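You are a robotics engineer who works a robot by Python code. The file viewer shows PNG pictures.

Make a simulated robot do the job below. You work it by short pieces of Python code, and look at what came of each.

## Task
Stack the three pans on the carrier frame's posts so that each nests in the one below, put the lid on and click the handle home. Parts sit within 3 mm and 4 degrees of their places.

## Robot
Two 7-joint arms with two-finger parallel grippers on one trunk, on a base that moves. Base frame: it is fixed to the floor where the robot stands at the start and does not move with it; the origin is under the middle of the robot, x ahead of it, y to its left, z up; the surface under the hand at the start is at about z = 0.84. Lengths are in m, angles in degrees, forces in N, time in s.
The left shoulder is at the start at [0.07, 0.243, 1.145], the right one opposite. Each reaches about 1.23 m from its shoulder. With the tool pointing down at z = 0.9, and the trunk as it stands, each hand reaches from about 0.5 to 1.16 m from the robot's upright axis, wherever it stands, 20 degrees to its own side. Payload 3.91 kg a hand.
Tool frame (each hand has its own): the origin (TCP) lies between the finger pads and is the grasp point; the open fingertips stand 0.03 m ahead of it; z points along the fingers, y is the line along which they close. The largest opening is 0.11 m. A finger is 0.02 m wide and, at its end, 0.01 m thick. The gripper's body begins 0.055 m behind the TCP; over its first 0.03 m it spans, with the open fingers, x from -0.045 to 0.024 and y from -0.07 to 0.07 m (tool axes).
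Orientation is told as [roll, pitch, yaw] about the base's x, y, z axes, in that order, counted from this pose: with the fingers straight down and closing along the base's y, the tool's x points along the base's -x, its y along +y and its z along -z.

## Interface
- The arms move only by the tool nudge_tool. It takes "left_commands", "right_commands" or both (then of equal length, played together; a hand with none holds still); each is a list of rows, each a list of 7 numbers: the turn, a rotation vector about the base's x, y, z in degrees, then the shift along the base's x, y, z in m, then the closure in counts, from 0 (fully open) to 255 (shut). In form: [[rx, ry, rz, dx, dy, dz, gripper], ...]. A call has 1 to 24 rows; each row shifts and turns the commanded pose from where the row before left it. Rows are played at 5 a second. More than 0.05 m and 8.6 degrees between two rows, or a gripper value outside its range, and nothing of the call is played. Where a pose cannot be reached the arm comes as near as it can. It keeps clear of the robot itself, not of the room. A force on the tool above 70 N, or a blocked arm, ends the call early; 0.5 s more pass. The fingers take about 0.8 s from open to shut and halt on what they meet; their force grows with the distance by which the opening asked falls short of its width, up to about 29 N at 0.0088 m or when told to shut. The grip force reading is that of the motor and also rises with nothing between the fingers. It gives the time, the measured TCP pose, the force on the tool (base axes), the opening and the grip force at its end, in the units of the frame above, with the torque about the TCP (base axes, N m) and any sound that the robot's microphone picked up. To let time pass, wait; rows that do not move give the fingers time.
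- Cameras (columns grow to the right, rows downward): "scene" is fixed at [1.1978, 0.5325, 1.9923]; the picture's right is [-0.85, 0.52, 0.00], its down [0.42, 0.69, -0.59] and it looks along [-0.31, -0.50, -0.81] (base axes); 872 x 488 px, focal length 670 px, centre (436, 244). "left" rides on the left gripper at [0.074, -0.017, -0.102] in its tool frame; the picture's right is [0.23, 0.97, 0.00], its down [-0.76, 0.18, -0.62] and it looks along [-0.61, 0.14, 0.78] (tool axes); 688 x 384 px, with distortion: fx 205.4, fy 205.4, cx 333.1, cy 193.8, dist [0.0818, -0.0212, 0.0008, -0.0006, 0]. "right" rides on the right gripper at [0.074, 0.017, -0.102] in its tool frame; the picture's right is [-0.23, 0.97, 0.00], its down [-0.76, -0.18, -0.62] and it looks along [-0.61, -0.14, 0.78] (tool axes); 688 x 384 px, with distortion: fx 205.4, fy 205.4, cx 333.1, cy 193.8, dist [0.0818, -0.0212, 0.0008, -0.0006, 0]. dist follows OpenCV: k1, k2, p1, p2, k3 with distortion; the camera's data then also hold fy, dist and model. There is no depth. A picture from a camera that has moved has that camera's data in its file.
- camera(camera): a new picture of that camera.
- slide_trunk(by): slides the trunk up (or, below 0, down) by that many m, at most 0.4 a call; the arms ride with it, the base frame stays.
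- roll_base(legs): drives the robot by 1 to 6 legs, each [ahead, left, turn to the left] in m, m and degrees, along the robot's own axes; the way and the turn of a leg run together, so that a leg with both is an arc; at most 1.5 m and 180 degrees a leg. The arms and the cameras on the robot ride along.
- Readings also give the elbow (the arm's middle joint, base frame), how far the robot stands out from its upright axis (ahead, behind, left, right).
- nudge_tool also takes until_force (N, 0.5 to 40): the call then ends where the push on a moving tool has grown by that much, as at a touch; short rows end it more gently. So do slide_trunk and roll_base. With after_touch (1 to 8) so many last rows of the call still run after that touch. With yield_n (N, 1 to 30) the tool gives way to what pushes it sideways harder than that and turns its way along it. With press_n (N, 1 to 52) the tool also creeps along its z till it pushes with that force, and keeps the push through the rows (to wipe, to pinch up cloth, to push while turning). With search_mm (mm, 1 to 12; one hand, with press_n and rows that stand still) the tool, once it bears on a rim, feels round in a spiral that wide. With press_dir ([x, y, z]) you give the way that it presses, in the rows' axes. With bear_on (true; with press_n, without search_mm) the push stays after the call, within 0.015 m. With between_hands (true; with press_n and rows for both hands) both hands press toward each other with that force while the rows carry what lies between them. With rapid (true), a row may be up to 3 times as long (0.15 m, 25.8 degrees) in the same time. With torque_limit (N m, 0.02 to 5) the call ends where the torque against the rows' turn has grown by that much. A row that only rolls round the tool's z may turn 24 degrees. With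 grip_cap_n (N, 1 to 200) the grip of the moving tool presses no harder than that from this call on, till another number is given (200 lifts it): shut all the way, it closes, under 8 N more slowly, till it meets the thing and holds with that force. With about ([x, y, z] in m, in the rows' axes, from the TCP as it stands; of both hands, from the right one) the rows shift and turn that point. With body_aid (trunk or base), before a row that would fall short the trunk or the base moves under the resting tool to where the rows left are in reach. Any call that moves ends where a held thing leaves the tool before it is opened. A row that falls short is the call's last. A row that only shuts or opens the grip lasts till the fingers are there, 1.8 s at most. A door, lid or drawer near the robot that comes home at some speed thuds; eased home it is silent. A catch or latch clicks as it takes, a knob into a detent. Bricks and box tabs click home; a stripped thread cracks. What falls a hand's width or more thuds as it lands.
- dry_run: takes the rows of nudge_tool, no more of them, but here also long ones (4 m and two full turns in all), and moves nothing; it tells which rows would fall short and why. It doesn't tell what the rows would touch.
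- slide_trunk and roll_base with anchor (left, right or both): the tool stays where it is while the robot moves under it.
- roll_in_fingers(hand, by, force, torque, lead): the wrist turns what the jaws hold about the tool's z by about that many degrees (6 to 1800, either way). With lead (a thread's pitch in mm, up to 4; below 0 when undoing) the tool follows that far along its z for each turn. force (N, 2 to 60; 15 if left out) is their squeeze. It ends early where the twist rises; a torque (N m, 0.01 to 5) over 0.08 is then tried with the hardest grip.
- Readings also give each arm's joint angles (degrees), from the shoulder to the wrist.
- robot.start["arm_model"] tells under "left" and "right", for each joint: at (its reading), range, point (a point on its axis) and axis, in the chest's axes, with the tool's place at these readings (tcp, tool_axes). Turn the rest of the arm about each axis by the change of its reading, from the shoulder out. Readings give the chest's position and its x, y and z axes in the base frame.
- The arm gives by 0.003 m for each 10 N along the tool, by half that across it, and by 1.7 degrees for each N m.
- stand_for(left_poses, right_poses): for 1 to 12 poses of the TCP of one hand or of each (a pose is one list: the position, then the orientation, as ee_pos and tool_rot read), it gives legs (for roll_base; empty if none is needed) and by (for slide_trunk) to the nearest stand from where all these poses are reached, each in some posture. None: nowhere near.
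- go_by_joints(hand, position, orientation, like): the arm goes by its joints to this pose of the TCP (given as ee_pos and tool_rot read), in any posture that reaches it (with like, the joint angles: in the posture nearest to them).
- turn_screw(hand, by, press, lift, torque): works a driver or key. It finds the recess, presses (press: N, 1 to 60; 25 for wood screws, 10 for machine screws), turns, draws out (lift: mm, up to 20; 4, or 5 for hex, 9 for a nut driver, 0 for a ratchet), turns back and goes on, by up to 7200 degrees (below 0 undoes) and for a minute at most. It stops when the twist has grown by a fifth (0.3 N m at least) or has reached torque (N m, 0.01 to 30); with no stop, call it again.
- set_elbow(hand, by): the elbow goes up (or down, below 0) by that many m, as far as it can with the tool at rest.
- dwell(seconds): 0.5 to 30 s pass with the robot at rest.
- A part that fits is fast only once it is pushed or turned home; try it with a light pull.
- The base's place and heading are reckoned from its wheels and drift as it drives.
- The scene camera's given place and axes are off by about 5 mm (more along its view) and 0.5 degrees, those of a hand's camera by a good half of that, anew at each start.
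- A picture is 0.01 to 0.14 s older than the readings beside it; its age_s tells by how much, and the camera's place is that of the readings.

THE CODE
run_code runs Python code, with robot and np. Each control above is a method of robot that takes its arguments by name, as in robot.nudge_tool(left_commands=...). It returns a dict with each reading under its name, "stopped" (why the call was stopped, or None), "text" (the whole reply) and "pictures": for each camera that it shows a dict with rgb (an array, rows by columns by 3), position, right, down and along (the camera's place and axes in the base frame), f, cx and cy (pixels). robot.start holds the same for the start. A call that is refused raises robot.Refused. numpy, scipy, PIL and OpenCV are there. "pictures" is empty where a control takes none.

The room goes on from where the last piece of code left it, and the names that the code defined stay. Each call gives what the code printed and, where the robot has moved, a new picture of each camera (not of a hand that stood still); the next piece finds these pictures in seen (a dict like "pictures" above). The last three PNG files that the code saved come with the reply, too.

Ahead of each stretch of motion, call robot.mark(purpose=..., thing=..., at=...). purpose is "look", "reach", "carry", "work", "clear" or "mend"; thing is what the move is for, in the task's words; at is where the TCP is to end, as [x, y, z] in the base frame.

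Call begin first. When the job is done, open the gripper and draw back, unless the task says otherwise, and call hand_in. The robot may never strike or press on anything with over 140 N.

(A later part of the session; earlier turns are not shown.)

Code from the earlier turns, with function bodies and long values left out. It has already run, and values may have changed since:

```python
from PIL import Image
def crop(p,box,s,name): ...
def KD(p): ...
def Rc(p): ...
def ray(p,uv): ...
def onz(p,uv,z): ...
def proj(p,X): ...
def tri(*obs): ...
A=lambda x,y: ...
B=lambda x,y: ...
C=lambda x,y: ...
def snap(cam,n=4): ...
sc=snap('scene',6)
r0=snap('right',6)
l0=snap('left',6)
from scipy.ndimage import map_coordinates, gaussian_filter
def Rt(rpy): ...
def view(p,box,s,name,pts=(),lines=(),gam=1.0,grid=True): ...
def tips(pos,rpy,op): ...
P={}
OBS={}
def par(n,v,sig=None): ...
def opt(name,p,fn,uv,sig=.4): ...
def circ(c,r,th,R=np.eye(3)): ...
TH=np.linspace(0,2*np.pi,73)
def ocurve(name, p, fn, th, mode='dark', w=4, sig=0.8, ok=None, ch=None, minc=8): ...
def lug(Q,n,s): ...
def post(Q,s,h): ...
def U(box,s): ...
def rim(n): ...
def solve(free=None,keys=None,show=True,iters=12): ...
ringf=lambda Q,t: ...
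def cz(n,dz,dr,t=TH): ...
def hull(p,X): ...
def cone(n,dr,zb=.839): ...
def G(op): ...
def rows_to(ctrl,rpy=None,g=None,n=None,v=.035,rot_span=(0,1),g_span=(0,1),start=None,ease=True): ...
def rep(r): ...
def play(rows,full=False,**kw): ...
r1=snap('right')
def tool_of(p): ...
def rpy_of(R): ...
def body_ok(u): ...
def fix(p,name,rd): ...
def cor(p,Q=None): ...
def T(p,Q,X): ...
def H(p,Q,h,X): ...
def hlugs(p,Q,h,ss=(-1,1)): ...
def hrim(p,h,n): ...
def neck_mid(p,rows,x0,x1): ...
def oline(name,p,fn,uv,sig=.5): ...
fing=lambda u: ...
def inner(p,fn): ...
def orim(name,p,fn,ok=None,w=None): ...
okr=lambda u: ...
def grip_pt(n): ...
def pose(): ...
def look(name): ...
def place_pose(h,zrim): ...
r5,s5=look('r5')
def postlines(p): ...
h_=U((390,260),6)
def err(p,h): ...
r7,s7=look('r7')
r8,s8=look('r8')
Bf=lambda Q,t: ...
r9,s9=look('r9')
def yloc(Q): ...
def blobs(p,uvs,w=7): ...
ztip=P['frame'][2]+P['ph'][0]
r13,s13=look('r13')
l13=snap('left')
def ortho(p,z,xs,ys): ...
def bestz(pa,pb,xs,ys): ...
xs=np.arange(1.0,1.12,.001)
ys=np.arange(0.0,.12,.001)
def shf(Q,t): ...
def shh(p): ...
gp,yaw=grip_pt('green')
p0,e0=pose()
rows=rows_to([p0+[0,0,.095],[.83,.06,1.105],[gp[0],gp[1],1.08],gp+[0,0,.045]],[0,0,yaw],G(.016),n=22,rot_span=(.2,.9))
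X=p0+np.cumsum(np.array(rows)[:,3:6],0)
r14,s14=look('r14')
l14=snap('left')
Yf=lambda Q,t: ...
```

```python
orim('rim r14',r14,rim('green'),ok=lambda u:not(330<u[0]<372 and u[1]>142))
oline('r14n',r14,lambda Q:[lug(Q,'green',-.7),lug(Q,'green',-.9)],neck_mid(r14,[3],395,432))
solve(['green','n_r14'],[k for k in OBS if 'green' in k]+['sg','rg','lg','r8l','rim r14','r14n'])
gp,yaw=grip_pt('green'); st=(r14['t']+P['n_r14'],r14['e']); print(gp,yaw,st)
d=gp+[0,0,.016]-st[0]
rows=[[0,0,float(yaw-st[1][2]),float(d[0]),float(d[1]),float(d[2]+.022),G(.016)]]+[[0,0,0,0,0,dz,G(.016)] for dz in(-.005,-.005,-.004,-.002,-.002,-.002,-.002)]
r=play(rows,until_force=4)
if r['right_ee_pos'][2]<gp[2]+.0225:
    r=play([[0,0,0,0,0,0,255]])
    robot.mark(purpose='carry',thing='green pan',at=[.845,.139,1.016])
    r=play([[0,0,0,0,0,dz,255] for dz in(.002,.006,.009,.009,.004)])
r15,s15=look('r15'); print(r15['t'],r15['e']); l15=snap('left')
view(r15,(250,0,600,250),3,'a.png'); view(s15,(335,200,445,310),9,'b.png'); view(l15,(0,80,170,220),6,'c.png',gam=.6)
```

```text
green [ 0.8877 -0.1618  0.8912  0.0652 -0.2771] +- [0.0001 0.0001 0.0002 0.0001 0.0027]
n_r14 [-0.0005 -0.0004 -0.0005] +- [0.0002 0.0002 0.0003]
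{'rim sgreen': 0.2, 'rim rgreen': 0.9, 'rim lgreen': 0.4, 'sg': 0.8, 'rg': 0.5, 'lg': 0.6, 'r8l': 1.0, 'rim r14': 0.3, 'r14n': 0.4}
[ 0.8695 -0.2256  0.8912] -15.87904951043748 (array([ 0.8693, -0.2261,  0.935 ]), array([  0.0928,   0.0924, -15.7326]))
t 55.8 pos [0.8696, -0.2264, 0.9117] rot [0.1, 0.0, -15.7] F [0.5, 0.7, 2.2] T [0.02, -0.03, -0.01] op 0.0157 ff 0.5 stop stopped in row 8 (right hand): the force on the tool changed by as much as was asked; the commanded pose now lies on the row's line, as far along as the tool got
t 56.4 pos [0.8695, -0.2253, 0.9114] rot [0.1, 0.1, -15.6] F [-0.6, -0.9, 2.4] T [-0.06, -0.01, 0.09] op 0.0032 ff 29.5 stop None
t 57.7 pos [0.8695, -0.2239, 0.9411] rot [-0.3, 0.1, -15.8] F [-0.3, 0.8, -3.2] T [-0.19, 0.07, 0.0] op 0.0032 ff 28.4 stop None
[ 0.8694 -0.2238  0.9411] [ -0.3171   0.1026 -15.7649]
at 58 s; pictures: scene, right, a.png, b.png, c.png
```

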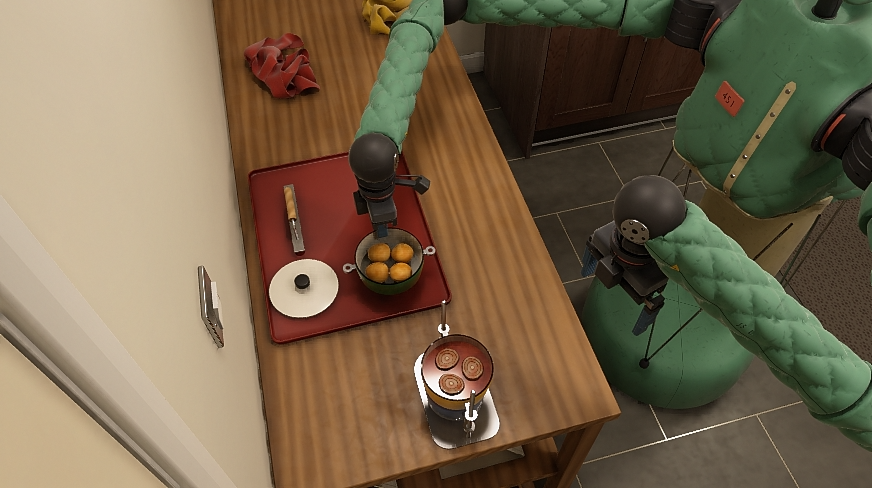

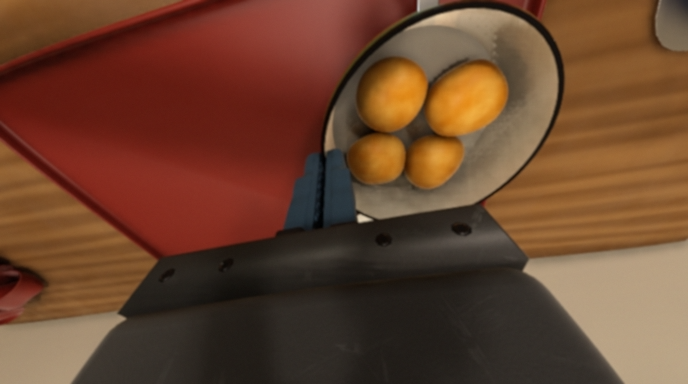

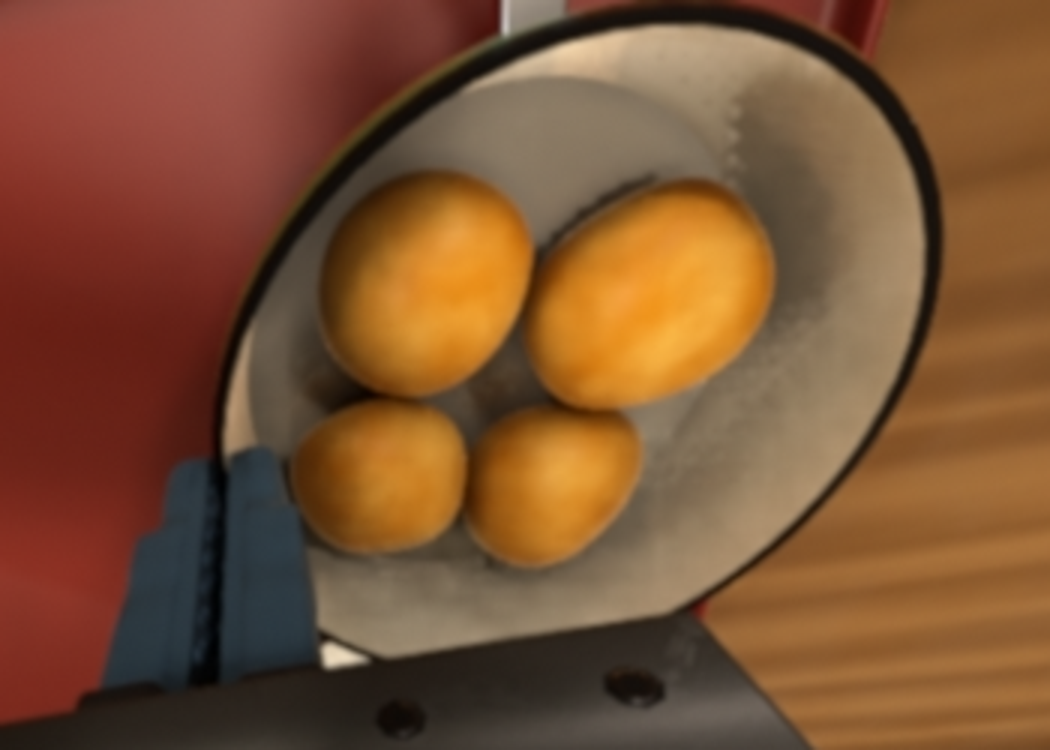

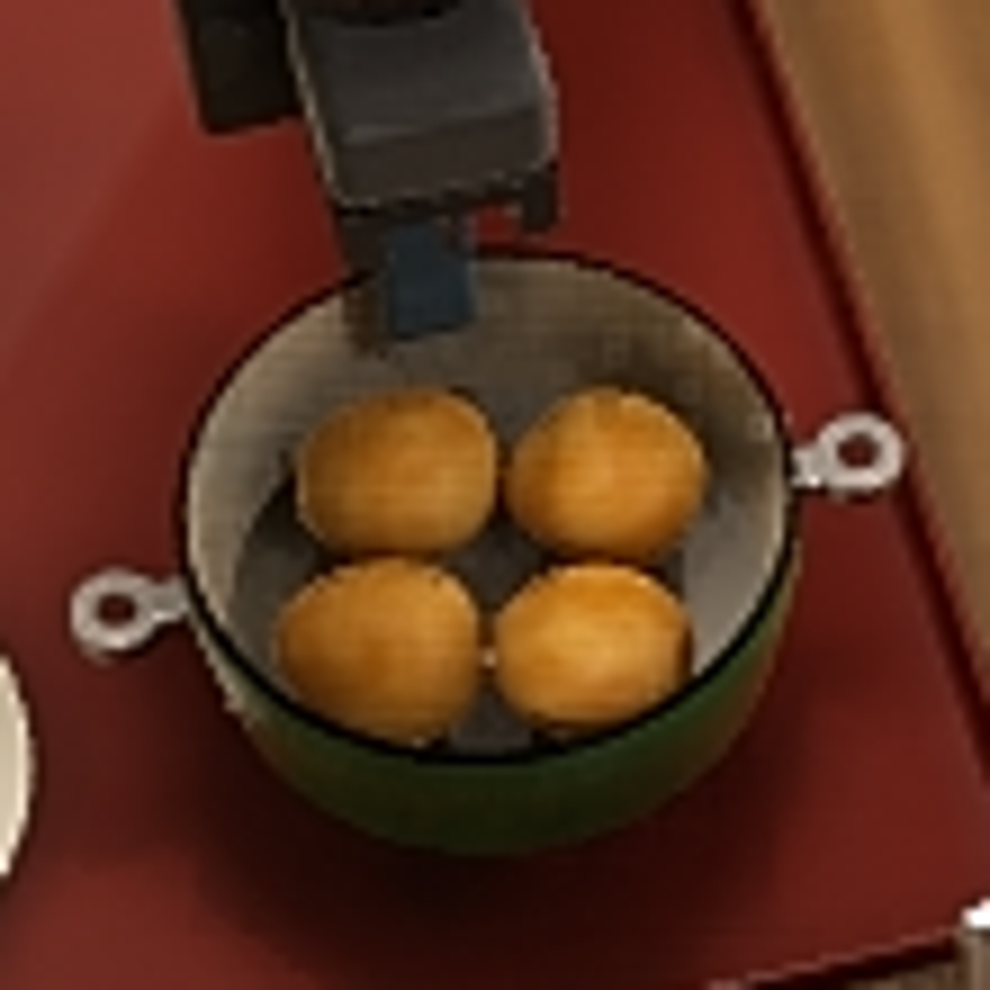

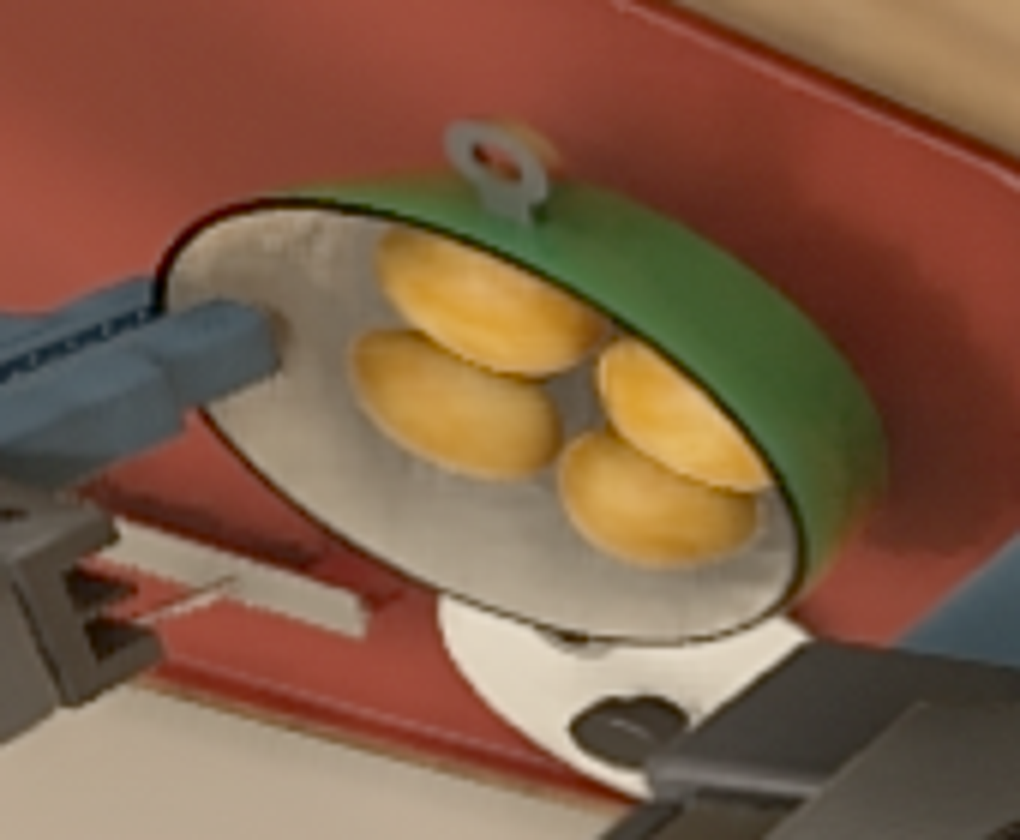

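```python
par('hg',[0,.066,.0205,0,0,0],[.01,.01,.01,.05,.02,.1])
g_=U((335,200),9)
opt('s15l',s15,lambda Q:hlugs(r15,Q,'hg'),[g_(858,452),g_(116,610)],.25)
oline('r15n',r15,lambda Q:hlugs(r15,Q,'hg',(-.7,-.9)),neck_mid(r15,[3],408,447))
K15=['s15l','r15n']
solve(['hg','n_r15'],K15,show=False)
for it in range(2):
    u=orim('rim r15',r15,hrim(r15,'hg','green'),ok=okr); orim('rim s15',s15,hrim(r15,'hg','green'),ok=lambda u:not(372<u[0]<390 and u[1]<240))
    solve(['hg','n_r15'],K15+['rim r15','rim s15'],show=it==1)
print(len(u))
assert abs(P['hg'][3:]).max()<.05 and len(u)>18
tg,e=place_pose('hg',ztip+.013+.015); print(tg,e)
p0,_=pose()
rows=rows_to([p0+[0,0,.14],[.85,-.10,1.16],[tg[0],tg[1],1.165],tg],e,255,n=23,rot_span=(.1,.82))
X=p0+np.cumsum(np.array(rows)[:,3:6],0); print(X[6:])
assert all(x[2]>1.115 for x in X if -.13<x[1]<.12)
r=play(rows)
r16,s16=look('r16'); print(r16['t'],r16['e']); d,dy=err(r16,'hg')
view(s16,(390,260,560,460),6,'a.png',pts=list(proj(cor(s16),hlugs(r16,P,'hg'))),lines=[proj(cor(s16),hrim(r16,'hg','green')(P,TH))])
view(r16,(250,0,600,250),3,'b.png',lines=[proj(cor(r16),hrim(r16,'hg','green')(P,TH))])
```

```text
hg [-0.0012  0.0658  0.0213 -0.0051  0.0015 -0.0127] +- [0.0001 0.0002 0.0003 0.0049 0.0043 0.004 ]
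n_r15 [-0.001  -0.0004  0.0004] +- [0.0003 0.0004 0.0005]
{'s15l': 0.5, 'r15n': 0.2, 'rim r15': 0.3, 'rim s15': 0.6}
23
[0.8459 0.1388 1.0825] [   0.2895   -0.0868 -104.9996]
[[ 0.8661 -0.2027  1.0702]
 [ 0.8636 -0.1867  1.0976]
 [ 0.86   -0.1638  1.1193]
 [ 0.8563 -0.1359  1.1344]
 [ 0.8534 -0.1061  1.1453]
 [ 0.8513 -0.0752  1.153 ]
 [ 0.8497 -0.0438  1.1581]
 [ 0.8487 -0.012   1.1611]
 [ 0.848   0.0198  1.1625]
 [ 0.8474  0.0517  1.1614]
 [ 0.8469  0.083   1.1556]
 [ 0.8464  0.1105  1.1427]
 [ 0.8461  0.1278  1.1248]
 [ 0.846   0.1356  1.1072]
 [ 0.8459  0.1382  1.0936]
 [ 0.8459  0.1388  1.0853]
 [ 0.8459  0.1388  1.0825]]
t 63.3 pos [0.8469, 0.1387, 1.084] rot [0.7, 0.0, -105.2] F [0.2, -0.4, -3.8] T [0.04, 0.22, 0.02] op 0.0032 ff 29.1 stop None
[0.8467 0.1391 1.0835] [   0.7682   -0.0079 -105.2824]
post-lug [[-0.0005 -0.     -0.0162]
 [-0.0013  0.0002 -0.0165]] yaw 0.2820312175024718
at 63 s; pictures: scene, right, a.png, b.png
```

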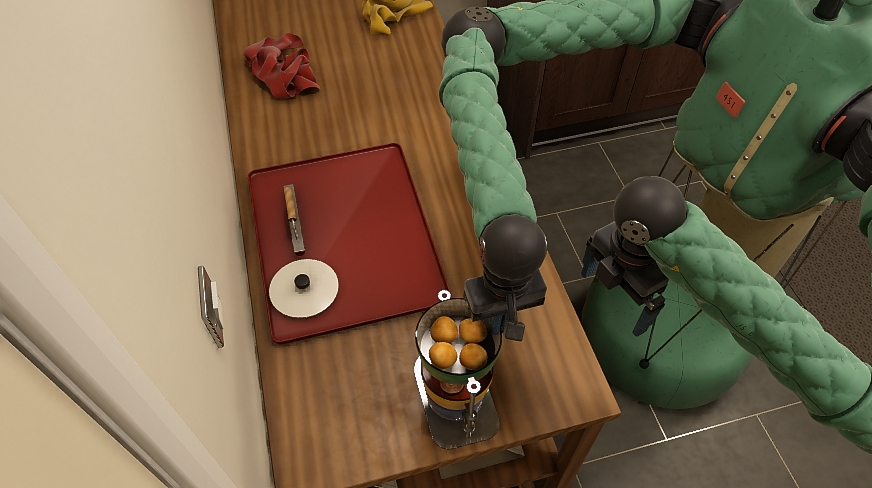

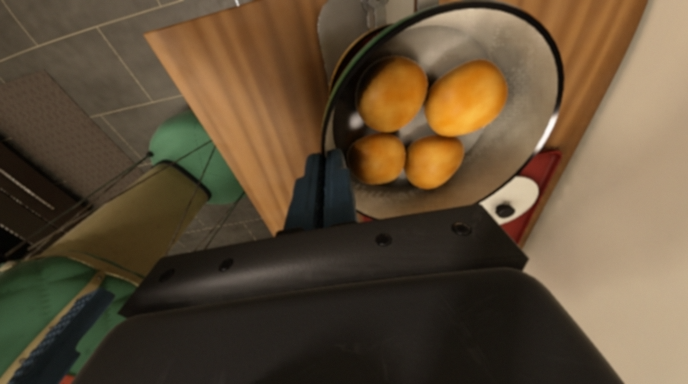

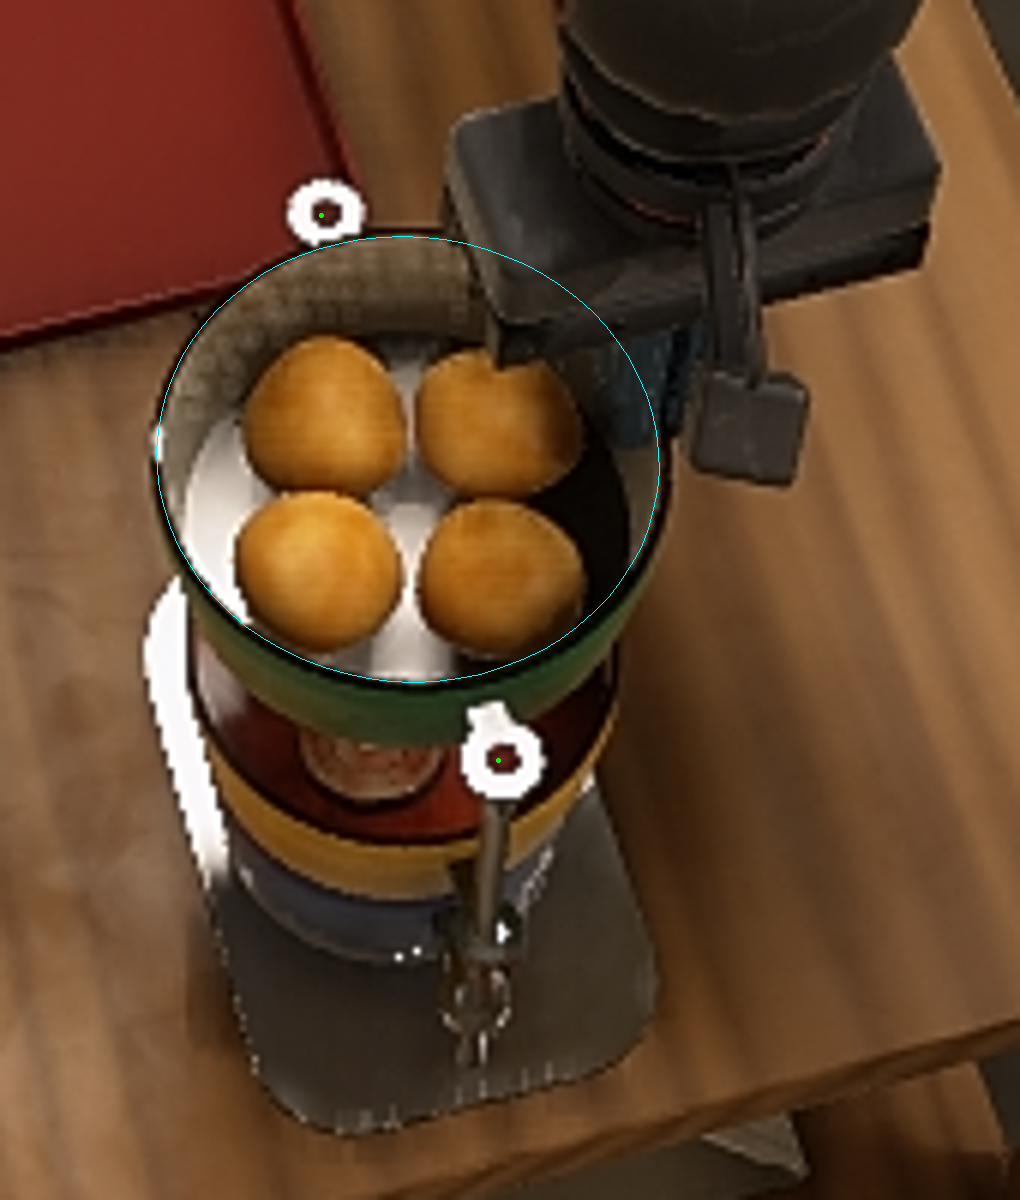

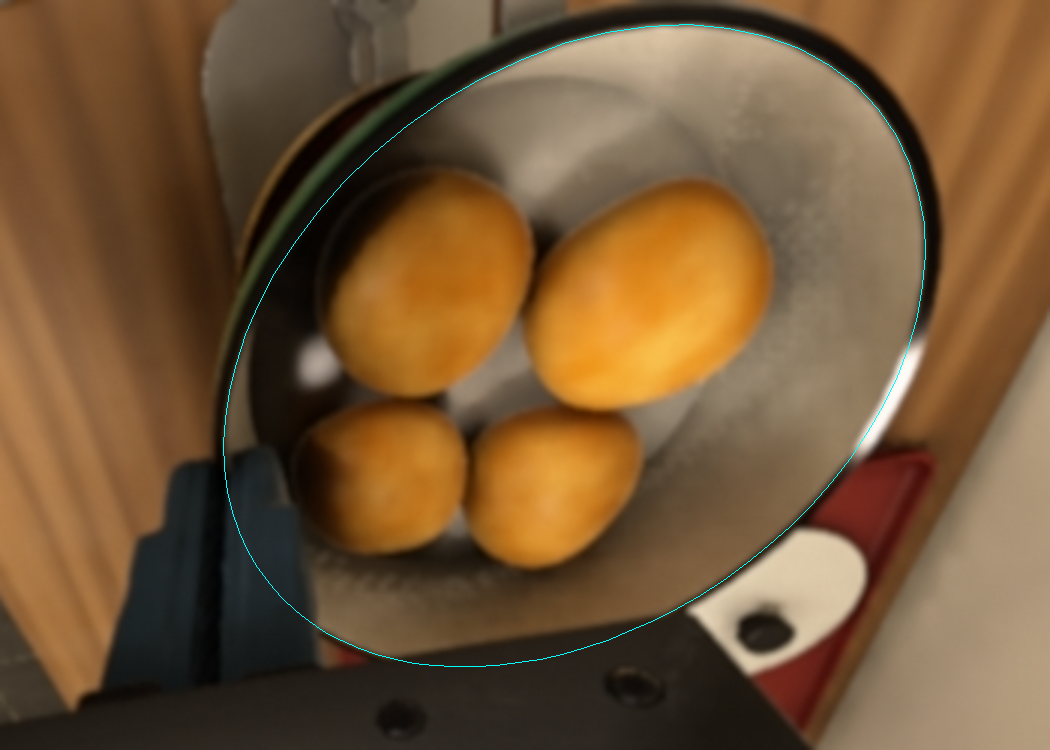

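```python
opt('s16l',s16,lambda Q:hlugs(r16,Q,'hg',(1,-1)),[h_(326,213),h_(503,760)],.25)
par('n_r16',np.zeros(3),[.0008,.0008,.0005]); solve(['n_r16'],['s16l'])
d,dy=err(r16,'hg')
rows=[[0.07,.25,float(dy),float(d[0]),float(d[1]),-.004,255]]+[[0,0,0,0,0,-.003,255]]*8+[[0,0,0,0,0,-.0125,255]]*2+[[0,0,0,0,0,-.002,255]]*11
r=play(rows,until_force=5.5)
r17,s17=look('r17'); print(r17['t'],r17['e'],H(r17,P,'hg',[0,0,0])); d,dy=err(r17,'hg'); l17=snap('left')
view(s17,(410,280,520,460),6,'a.png')
view(r17,(250,0,600,250),3,'b.png',lines=[proj(cor(r17),hrim(r17,'hg','green')(P,TH))])
view(l17,(200,110,360,240),7,'c.png',gam=.6)
```

```text
n_r16 [-0.001   0.0004  0.0001] +- [0.0003 0.0003 0.0005]
{'s16l': 0.6}
post-lug [[ 0.0005 -0.0004 -0.0163]
 [-0.0003 -0.0001 -0.0166]] yaw 0.2820312175024718
t 68.3 pos [0.8463, 0.1367, 1.0188] rot [0.3, -0.2, -105.0] F [-1.6, 1.3, -3.5] T [0.14, 0.22, -0.08] op 0.0032 ff 29.0 stop stopped in row 19 (right hand): the force on the tool changed by as much as was asked; the commanded pose now lies on the row's line, as far along as the tool got
[0.8465 0.1373 1.0184] [   0.3712   -0.2151 -104.9634] [[0.9099 0.119  0.9976]]
post-lug [[-0.0006  0.0016  0.049 ]
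 [-0.0005  0.0016  0.0494]] yaw -0.03626356903143968
at 68 s; pictures: scene, right, a.png, b.png, c.png
```

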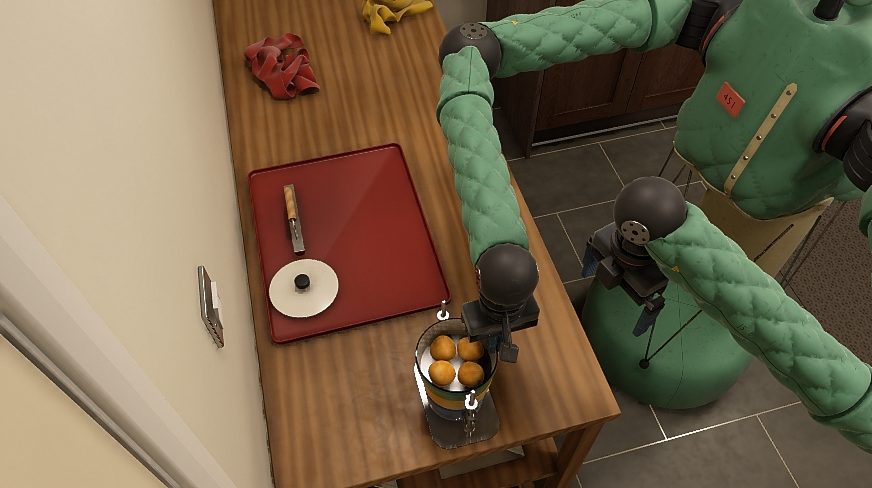

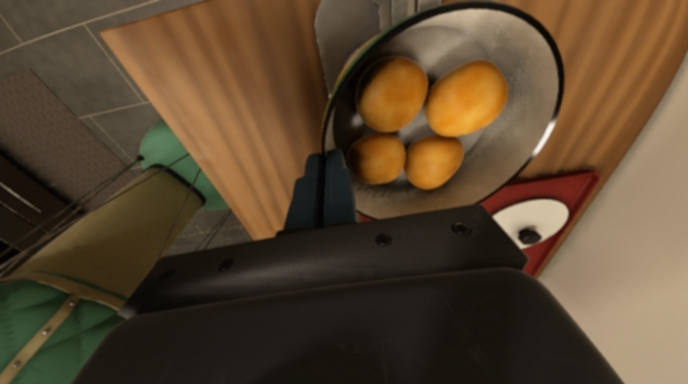

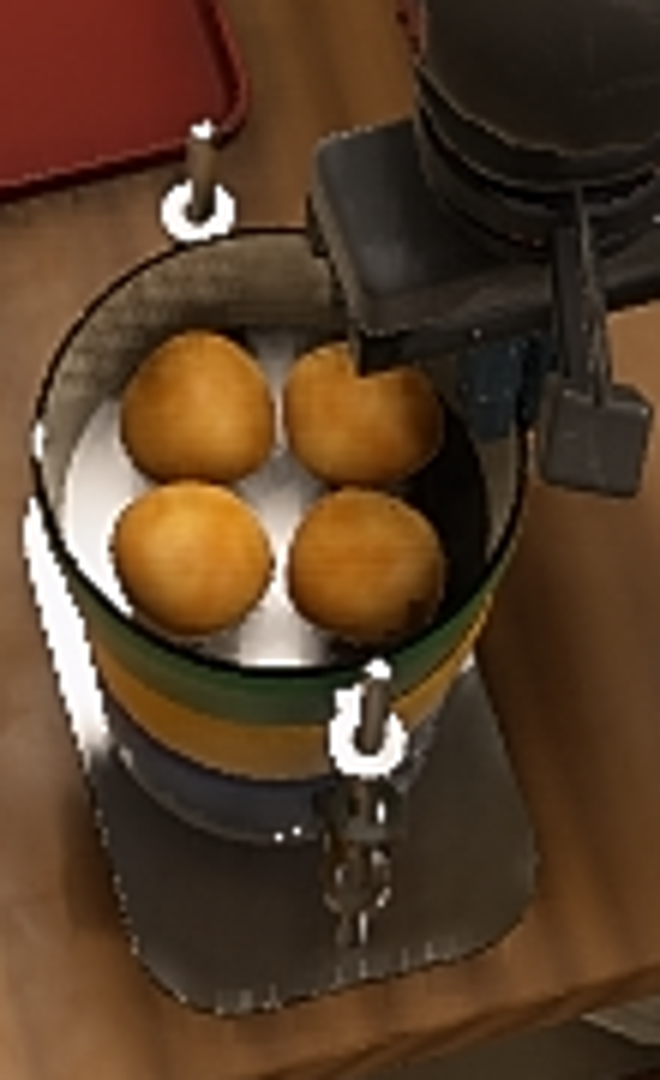

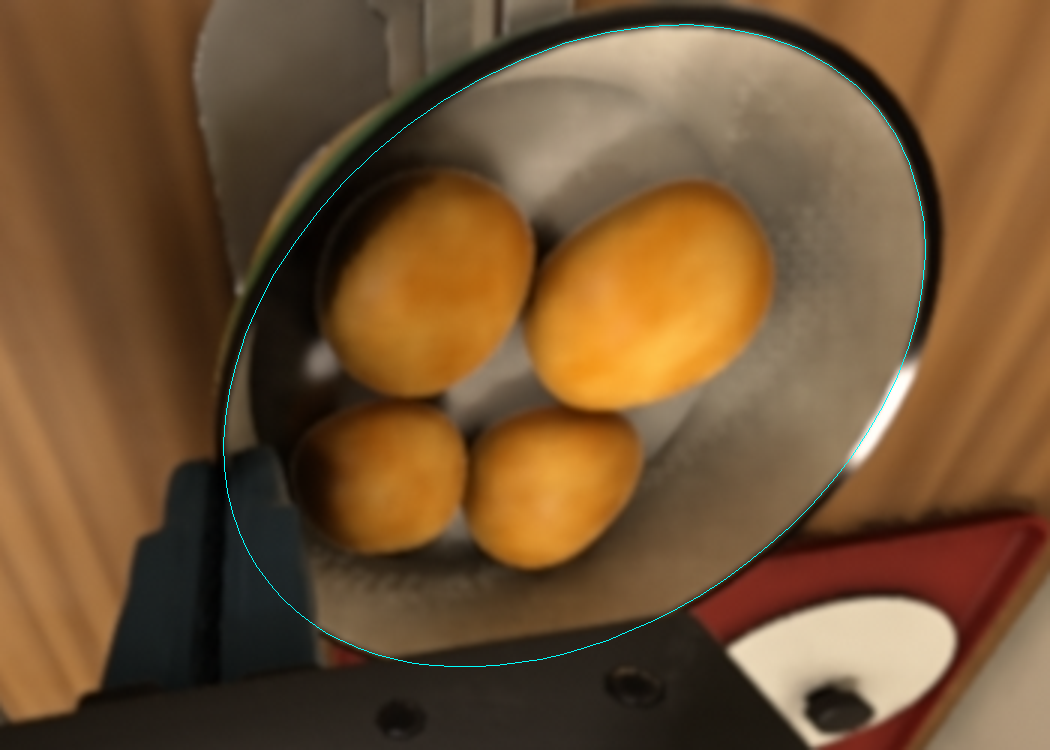

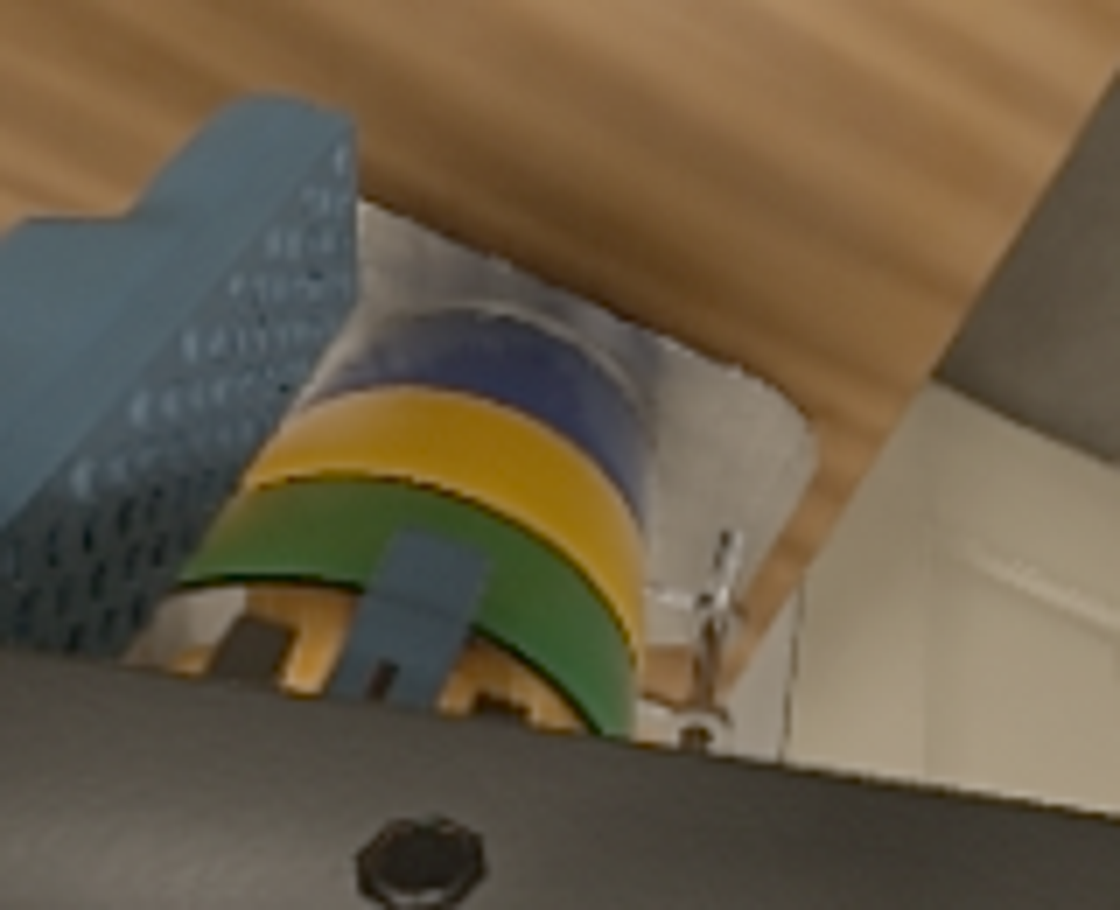

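```python
w1=onz(cor(sc),(233,180),.837);w2=onz(cor(sc),(273,480),.837); wd=(w2-w1)/np.linalg.norm(w2-w1); wn=np.array([wd[1],-wd[0],0]); print(w1,w2,wn)
for uv in[(200,266),(220,345)]:
    o,dd=ray(cor(sc),uv); print('switch',o+dd*((w1-o)@wn)/(dd@wn))
print('knob to wall',(w1-P['knob'])@wn,P['knob'],P['lid'])
par('kn',[.013,.8735,.009])
def knob(c=None):
    c=P['lid'][:2]; k=P['kn']; return [circ([*c,k[1]],k[0],TH),circ([*c,k[1]-k[2]],k[0],TH),circ([*c,.850],.008,TH)]
ims=[view(p,b,8,None,lines=[proj(cor(p),x) for x in knob()],gam=.5) for p,b in[(r8,(510,180,580,240)),(r7,(535,260,605,320)),(l0,(75,175,145,235)),(sc,(270,255,340,315))]]
W=Image.new('RGB',(1120,960))
for i,m in enumerate(ims): W.paste(m,(560*(i%2),480*(i//2)))
W.save('a.png')
view(r0,(280,165,385,210),12,'b.png',gam=.7)
view(s16,(275,178,315,262),13,'c.png',gam=.7)
```

```text
[ 1.0675 -0.5821  0.837 ] [1.2557 0.0935 0.837 ] [ 0.9633 -0.2683  0.    ]
switch [ 1.2076 -0.079   1.2287]
switch [1.23   0.0014 1.1506]
knob to wall 0.11153033907973034 [ 1.0505 -0.2276  0.8736] [ 1.0516 -0.2265  0.8475  0.0697]
at 68 s; pictures: a.png, b.png, c.png
```

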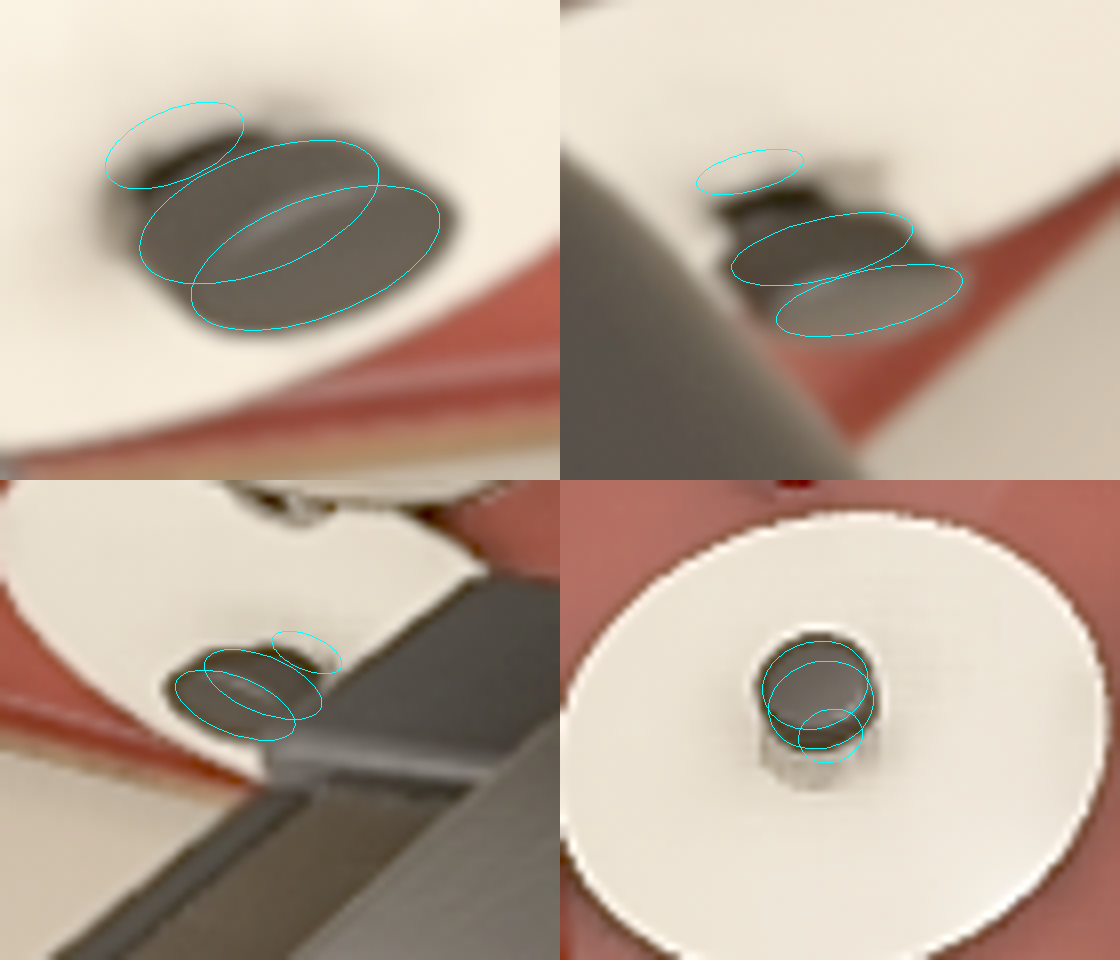

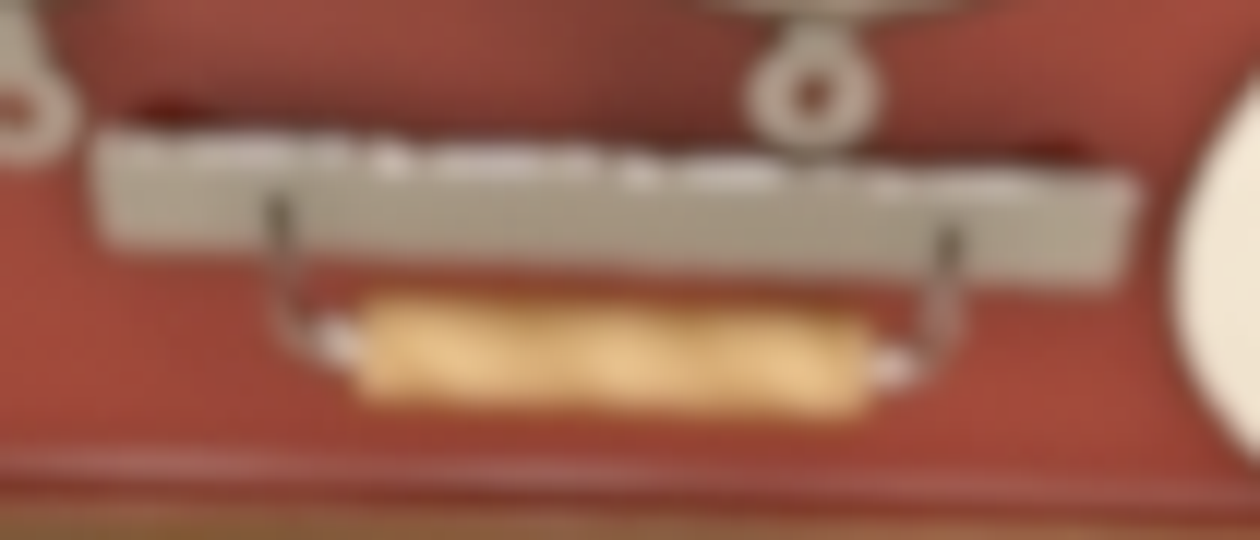

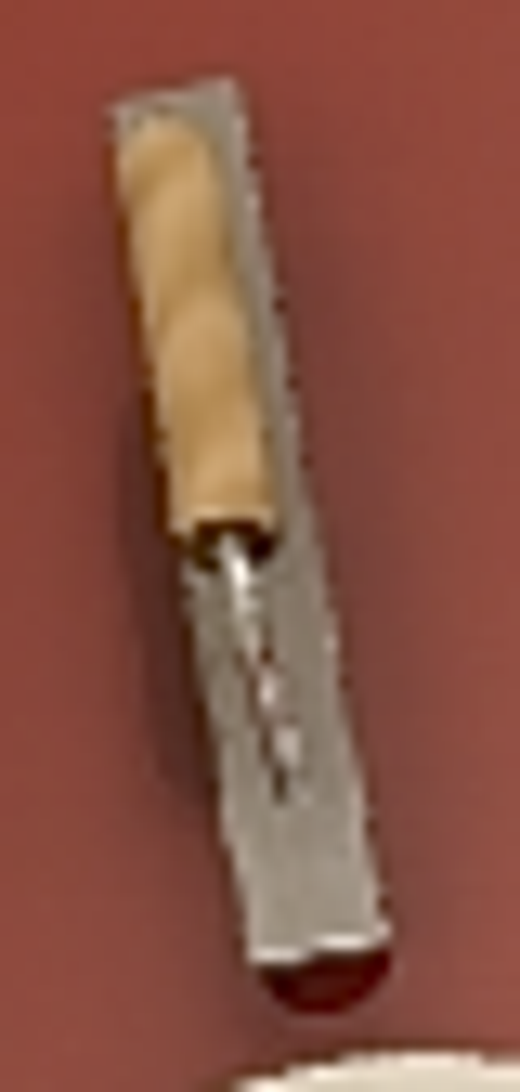

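```python
r=play([[0,0,0,-.0008,.001,-.0018,255]])
p0,e0=pose()
robot.mark(purpose='clear',thing='green pan',at=[float(p0[0]),float(p0[1]),1.06])
r=play([[0,0,0,0,0,0,G(.016)]])
kp=np.array([*P['lid'][:2],.889])
p0,e0=pose()
rows=rows_to([p0+[0,0,.075],[.85,.05,1.11],[kp[0]-.01,kp[1]+.01,1.09],kp+[0,0,.04]],[0,0,-105.5],G(.048),n=20,rot_span=(.1,.9),g_span=(.2,.8))
X=p0+np.cumsum(np.array(rows)[:,3:6],0); print(X[:13])
assert all(x[2]>1.075 for x in X if -.03<x[1]<.095)
dr=robot.dry_run(right_commands=rows+[[0,0,0,0,0,-.04,G(.048)]])['text']; print(dr)
if 'every row' in dr:
    robot.mark(purpose='reach',thing='lid',at=list(kp))
    r=play(rows,full=True)
    r18,s18=look('r18'); l18=snap('left'); print(r18['t'],r18['e'])
    P['kn']=np.array([.014,.874,.010])
    view(r18,(150,0,550,250),3,'a.png',lines=[proj(cor(r18),rim('lid')(P,TH))]+[proj(cor(r18),x) for x in knob()[:2]])
    par('Gn',[*P['frame'][:2],.9975])
    Gf=lambda Q,t:circ(Q['Gn'],Q['green'][3],t)
    view(s18,(400,280,520,460),6,'b.png',lines=[proj(cor(s18),Gf(P,TH))]+postlines(s18))
    view(l18,(200,110,360,240),7,'c.png',lines=[proj(cor(l18),Gf(P,TH))],gam=.7)
```

```text
t 68.8 pos [0.8463, 0.1384, 1.0174] rot [0.7, -0.3, -104.9] F [0.5, -2.0, 2.6] T [0.01, 0.15, -0.04] op 0.0032 ff 29.1 stop None
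t 71.1 pos [0.8464, 0.1382, 1.0174] rot [0.5, -0.3, -104.9] F [-0.4, 0.1, 0.0] T [-0.01, -0.01, 0.02] op 0.0164 ff 0.0 stop None
[[ 0.8465  0.1375  1.0212]
 [ 0.8465  0.137   1.0328]
 [ 0.8466  0.1346  1.052 ]
 [ 0.847   0.1256  1.0776]
 [ 0.848   0.0997  1.0996]
 [ 0.8565  0.0625  1.1046]
 [ 0.8735  0.0277  1.1053]
 [ 0.8932 -0.0057  1.1045]
 [ 0.9144 -0.0382  1.103 ]
 [ 0.9364 -0.0701  1.101 ]
 [ 0.9589 -0.1015  1.0978]
 [ 0.9811 -0.1322  1.0897]
 [ 1.0021 -0.1611  1.0747]]
every row is in reach
clock: 75.5
left_ee_pos: [0.6937, 0.2172, 1.1461]
left_tool_rot: [0.0, 0.1, 0.0]
left_ft_force: [-0.4, 0.0, 0.4]
left_torque: [0.0, 0.02, 0.01]
left_opening: 0.1101
left_finger_force: 0.1
left_joint angles: [85.0, 46.5, -60.3, 112.3, 96.4, -115.2, 66.2]
left_elbow: [0.4654, 0.611, 1.1259]
right_ee_pos: [1.051, -0.2261, 0.9268]
right_tool_rot: [-0.3, -0.1, -105.3]
right_ft_force: [-0.1, 0.7, -0.4]
right_torque: [0.01, -0.01, -0.02]
right_opening: 0.0466
right_finger_force: 0.0
right_joint angles: [89.7, 23.8, -91.1, 51.7, -89.7, 88.5, -46.8]
right_elbow: [0.579, -0.4305, 1.1406]
right joints allow a turn about the tool's z of: [220.0, -120.0]
trunk travel left (down, up): [-0.588, 0.352]
robot x, y, heading: [-0.0036, 0.0001, -0.0]
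stands out: [1.111, 0.27, 0.708, 0.507]
chest position: [0.0121, 0.0015, 1.1423]
chest axes: [[0.9999, 0.0, -0.0115], [0.0, 1.0, -0.0009], [0.0115, 0.0009, 0.9999]]
[ 1.0509 -0.226   0.9265] [  -0.2954   -0.0788 -105.3691]
at 76 s; pictures: scene, right, a.png, b.png, c.png
```

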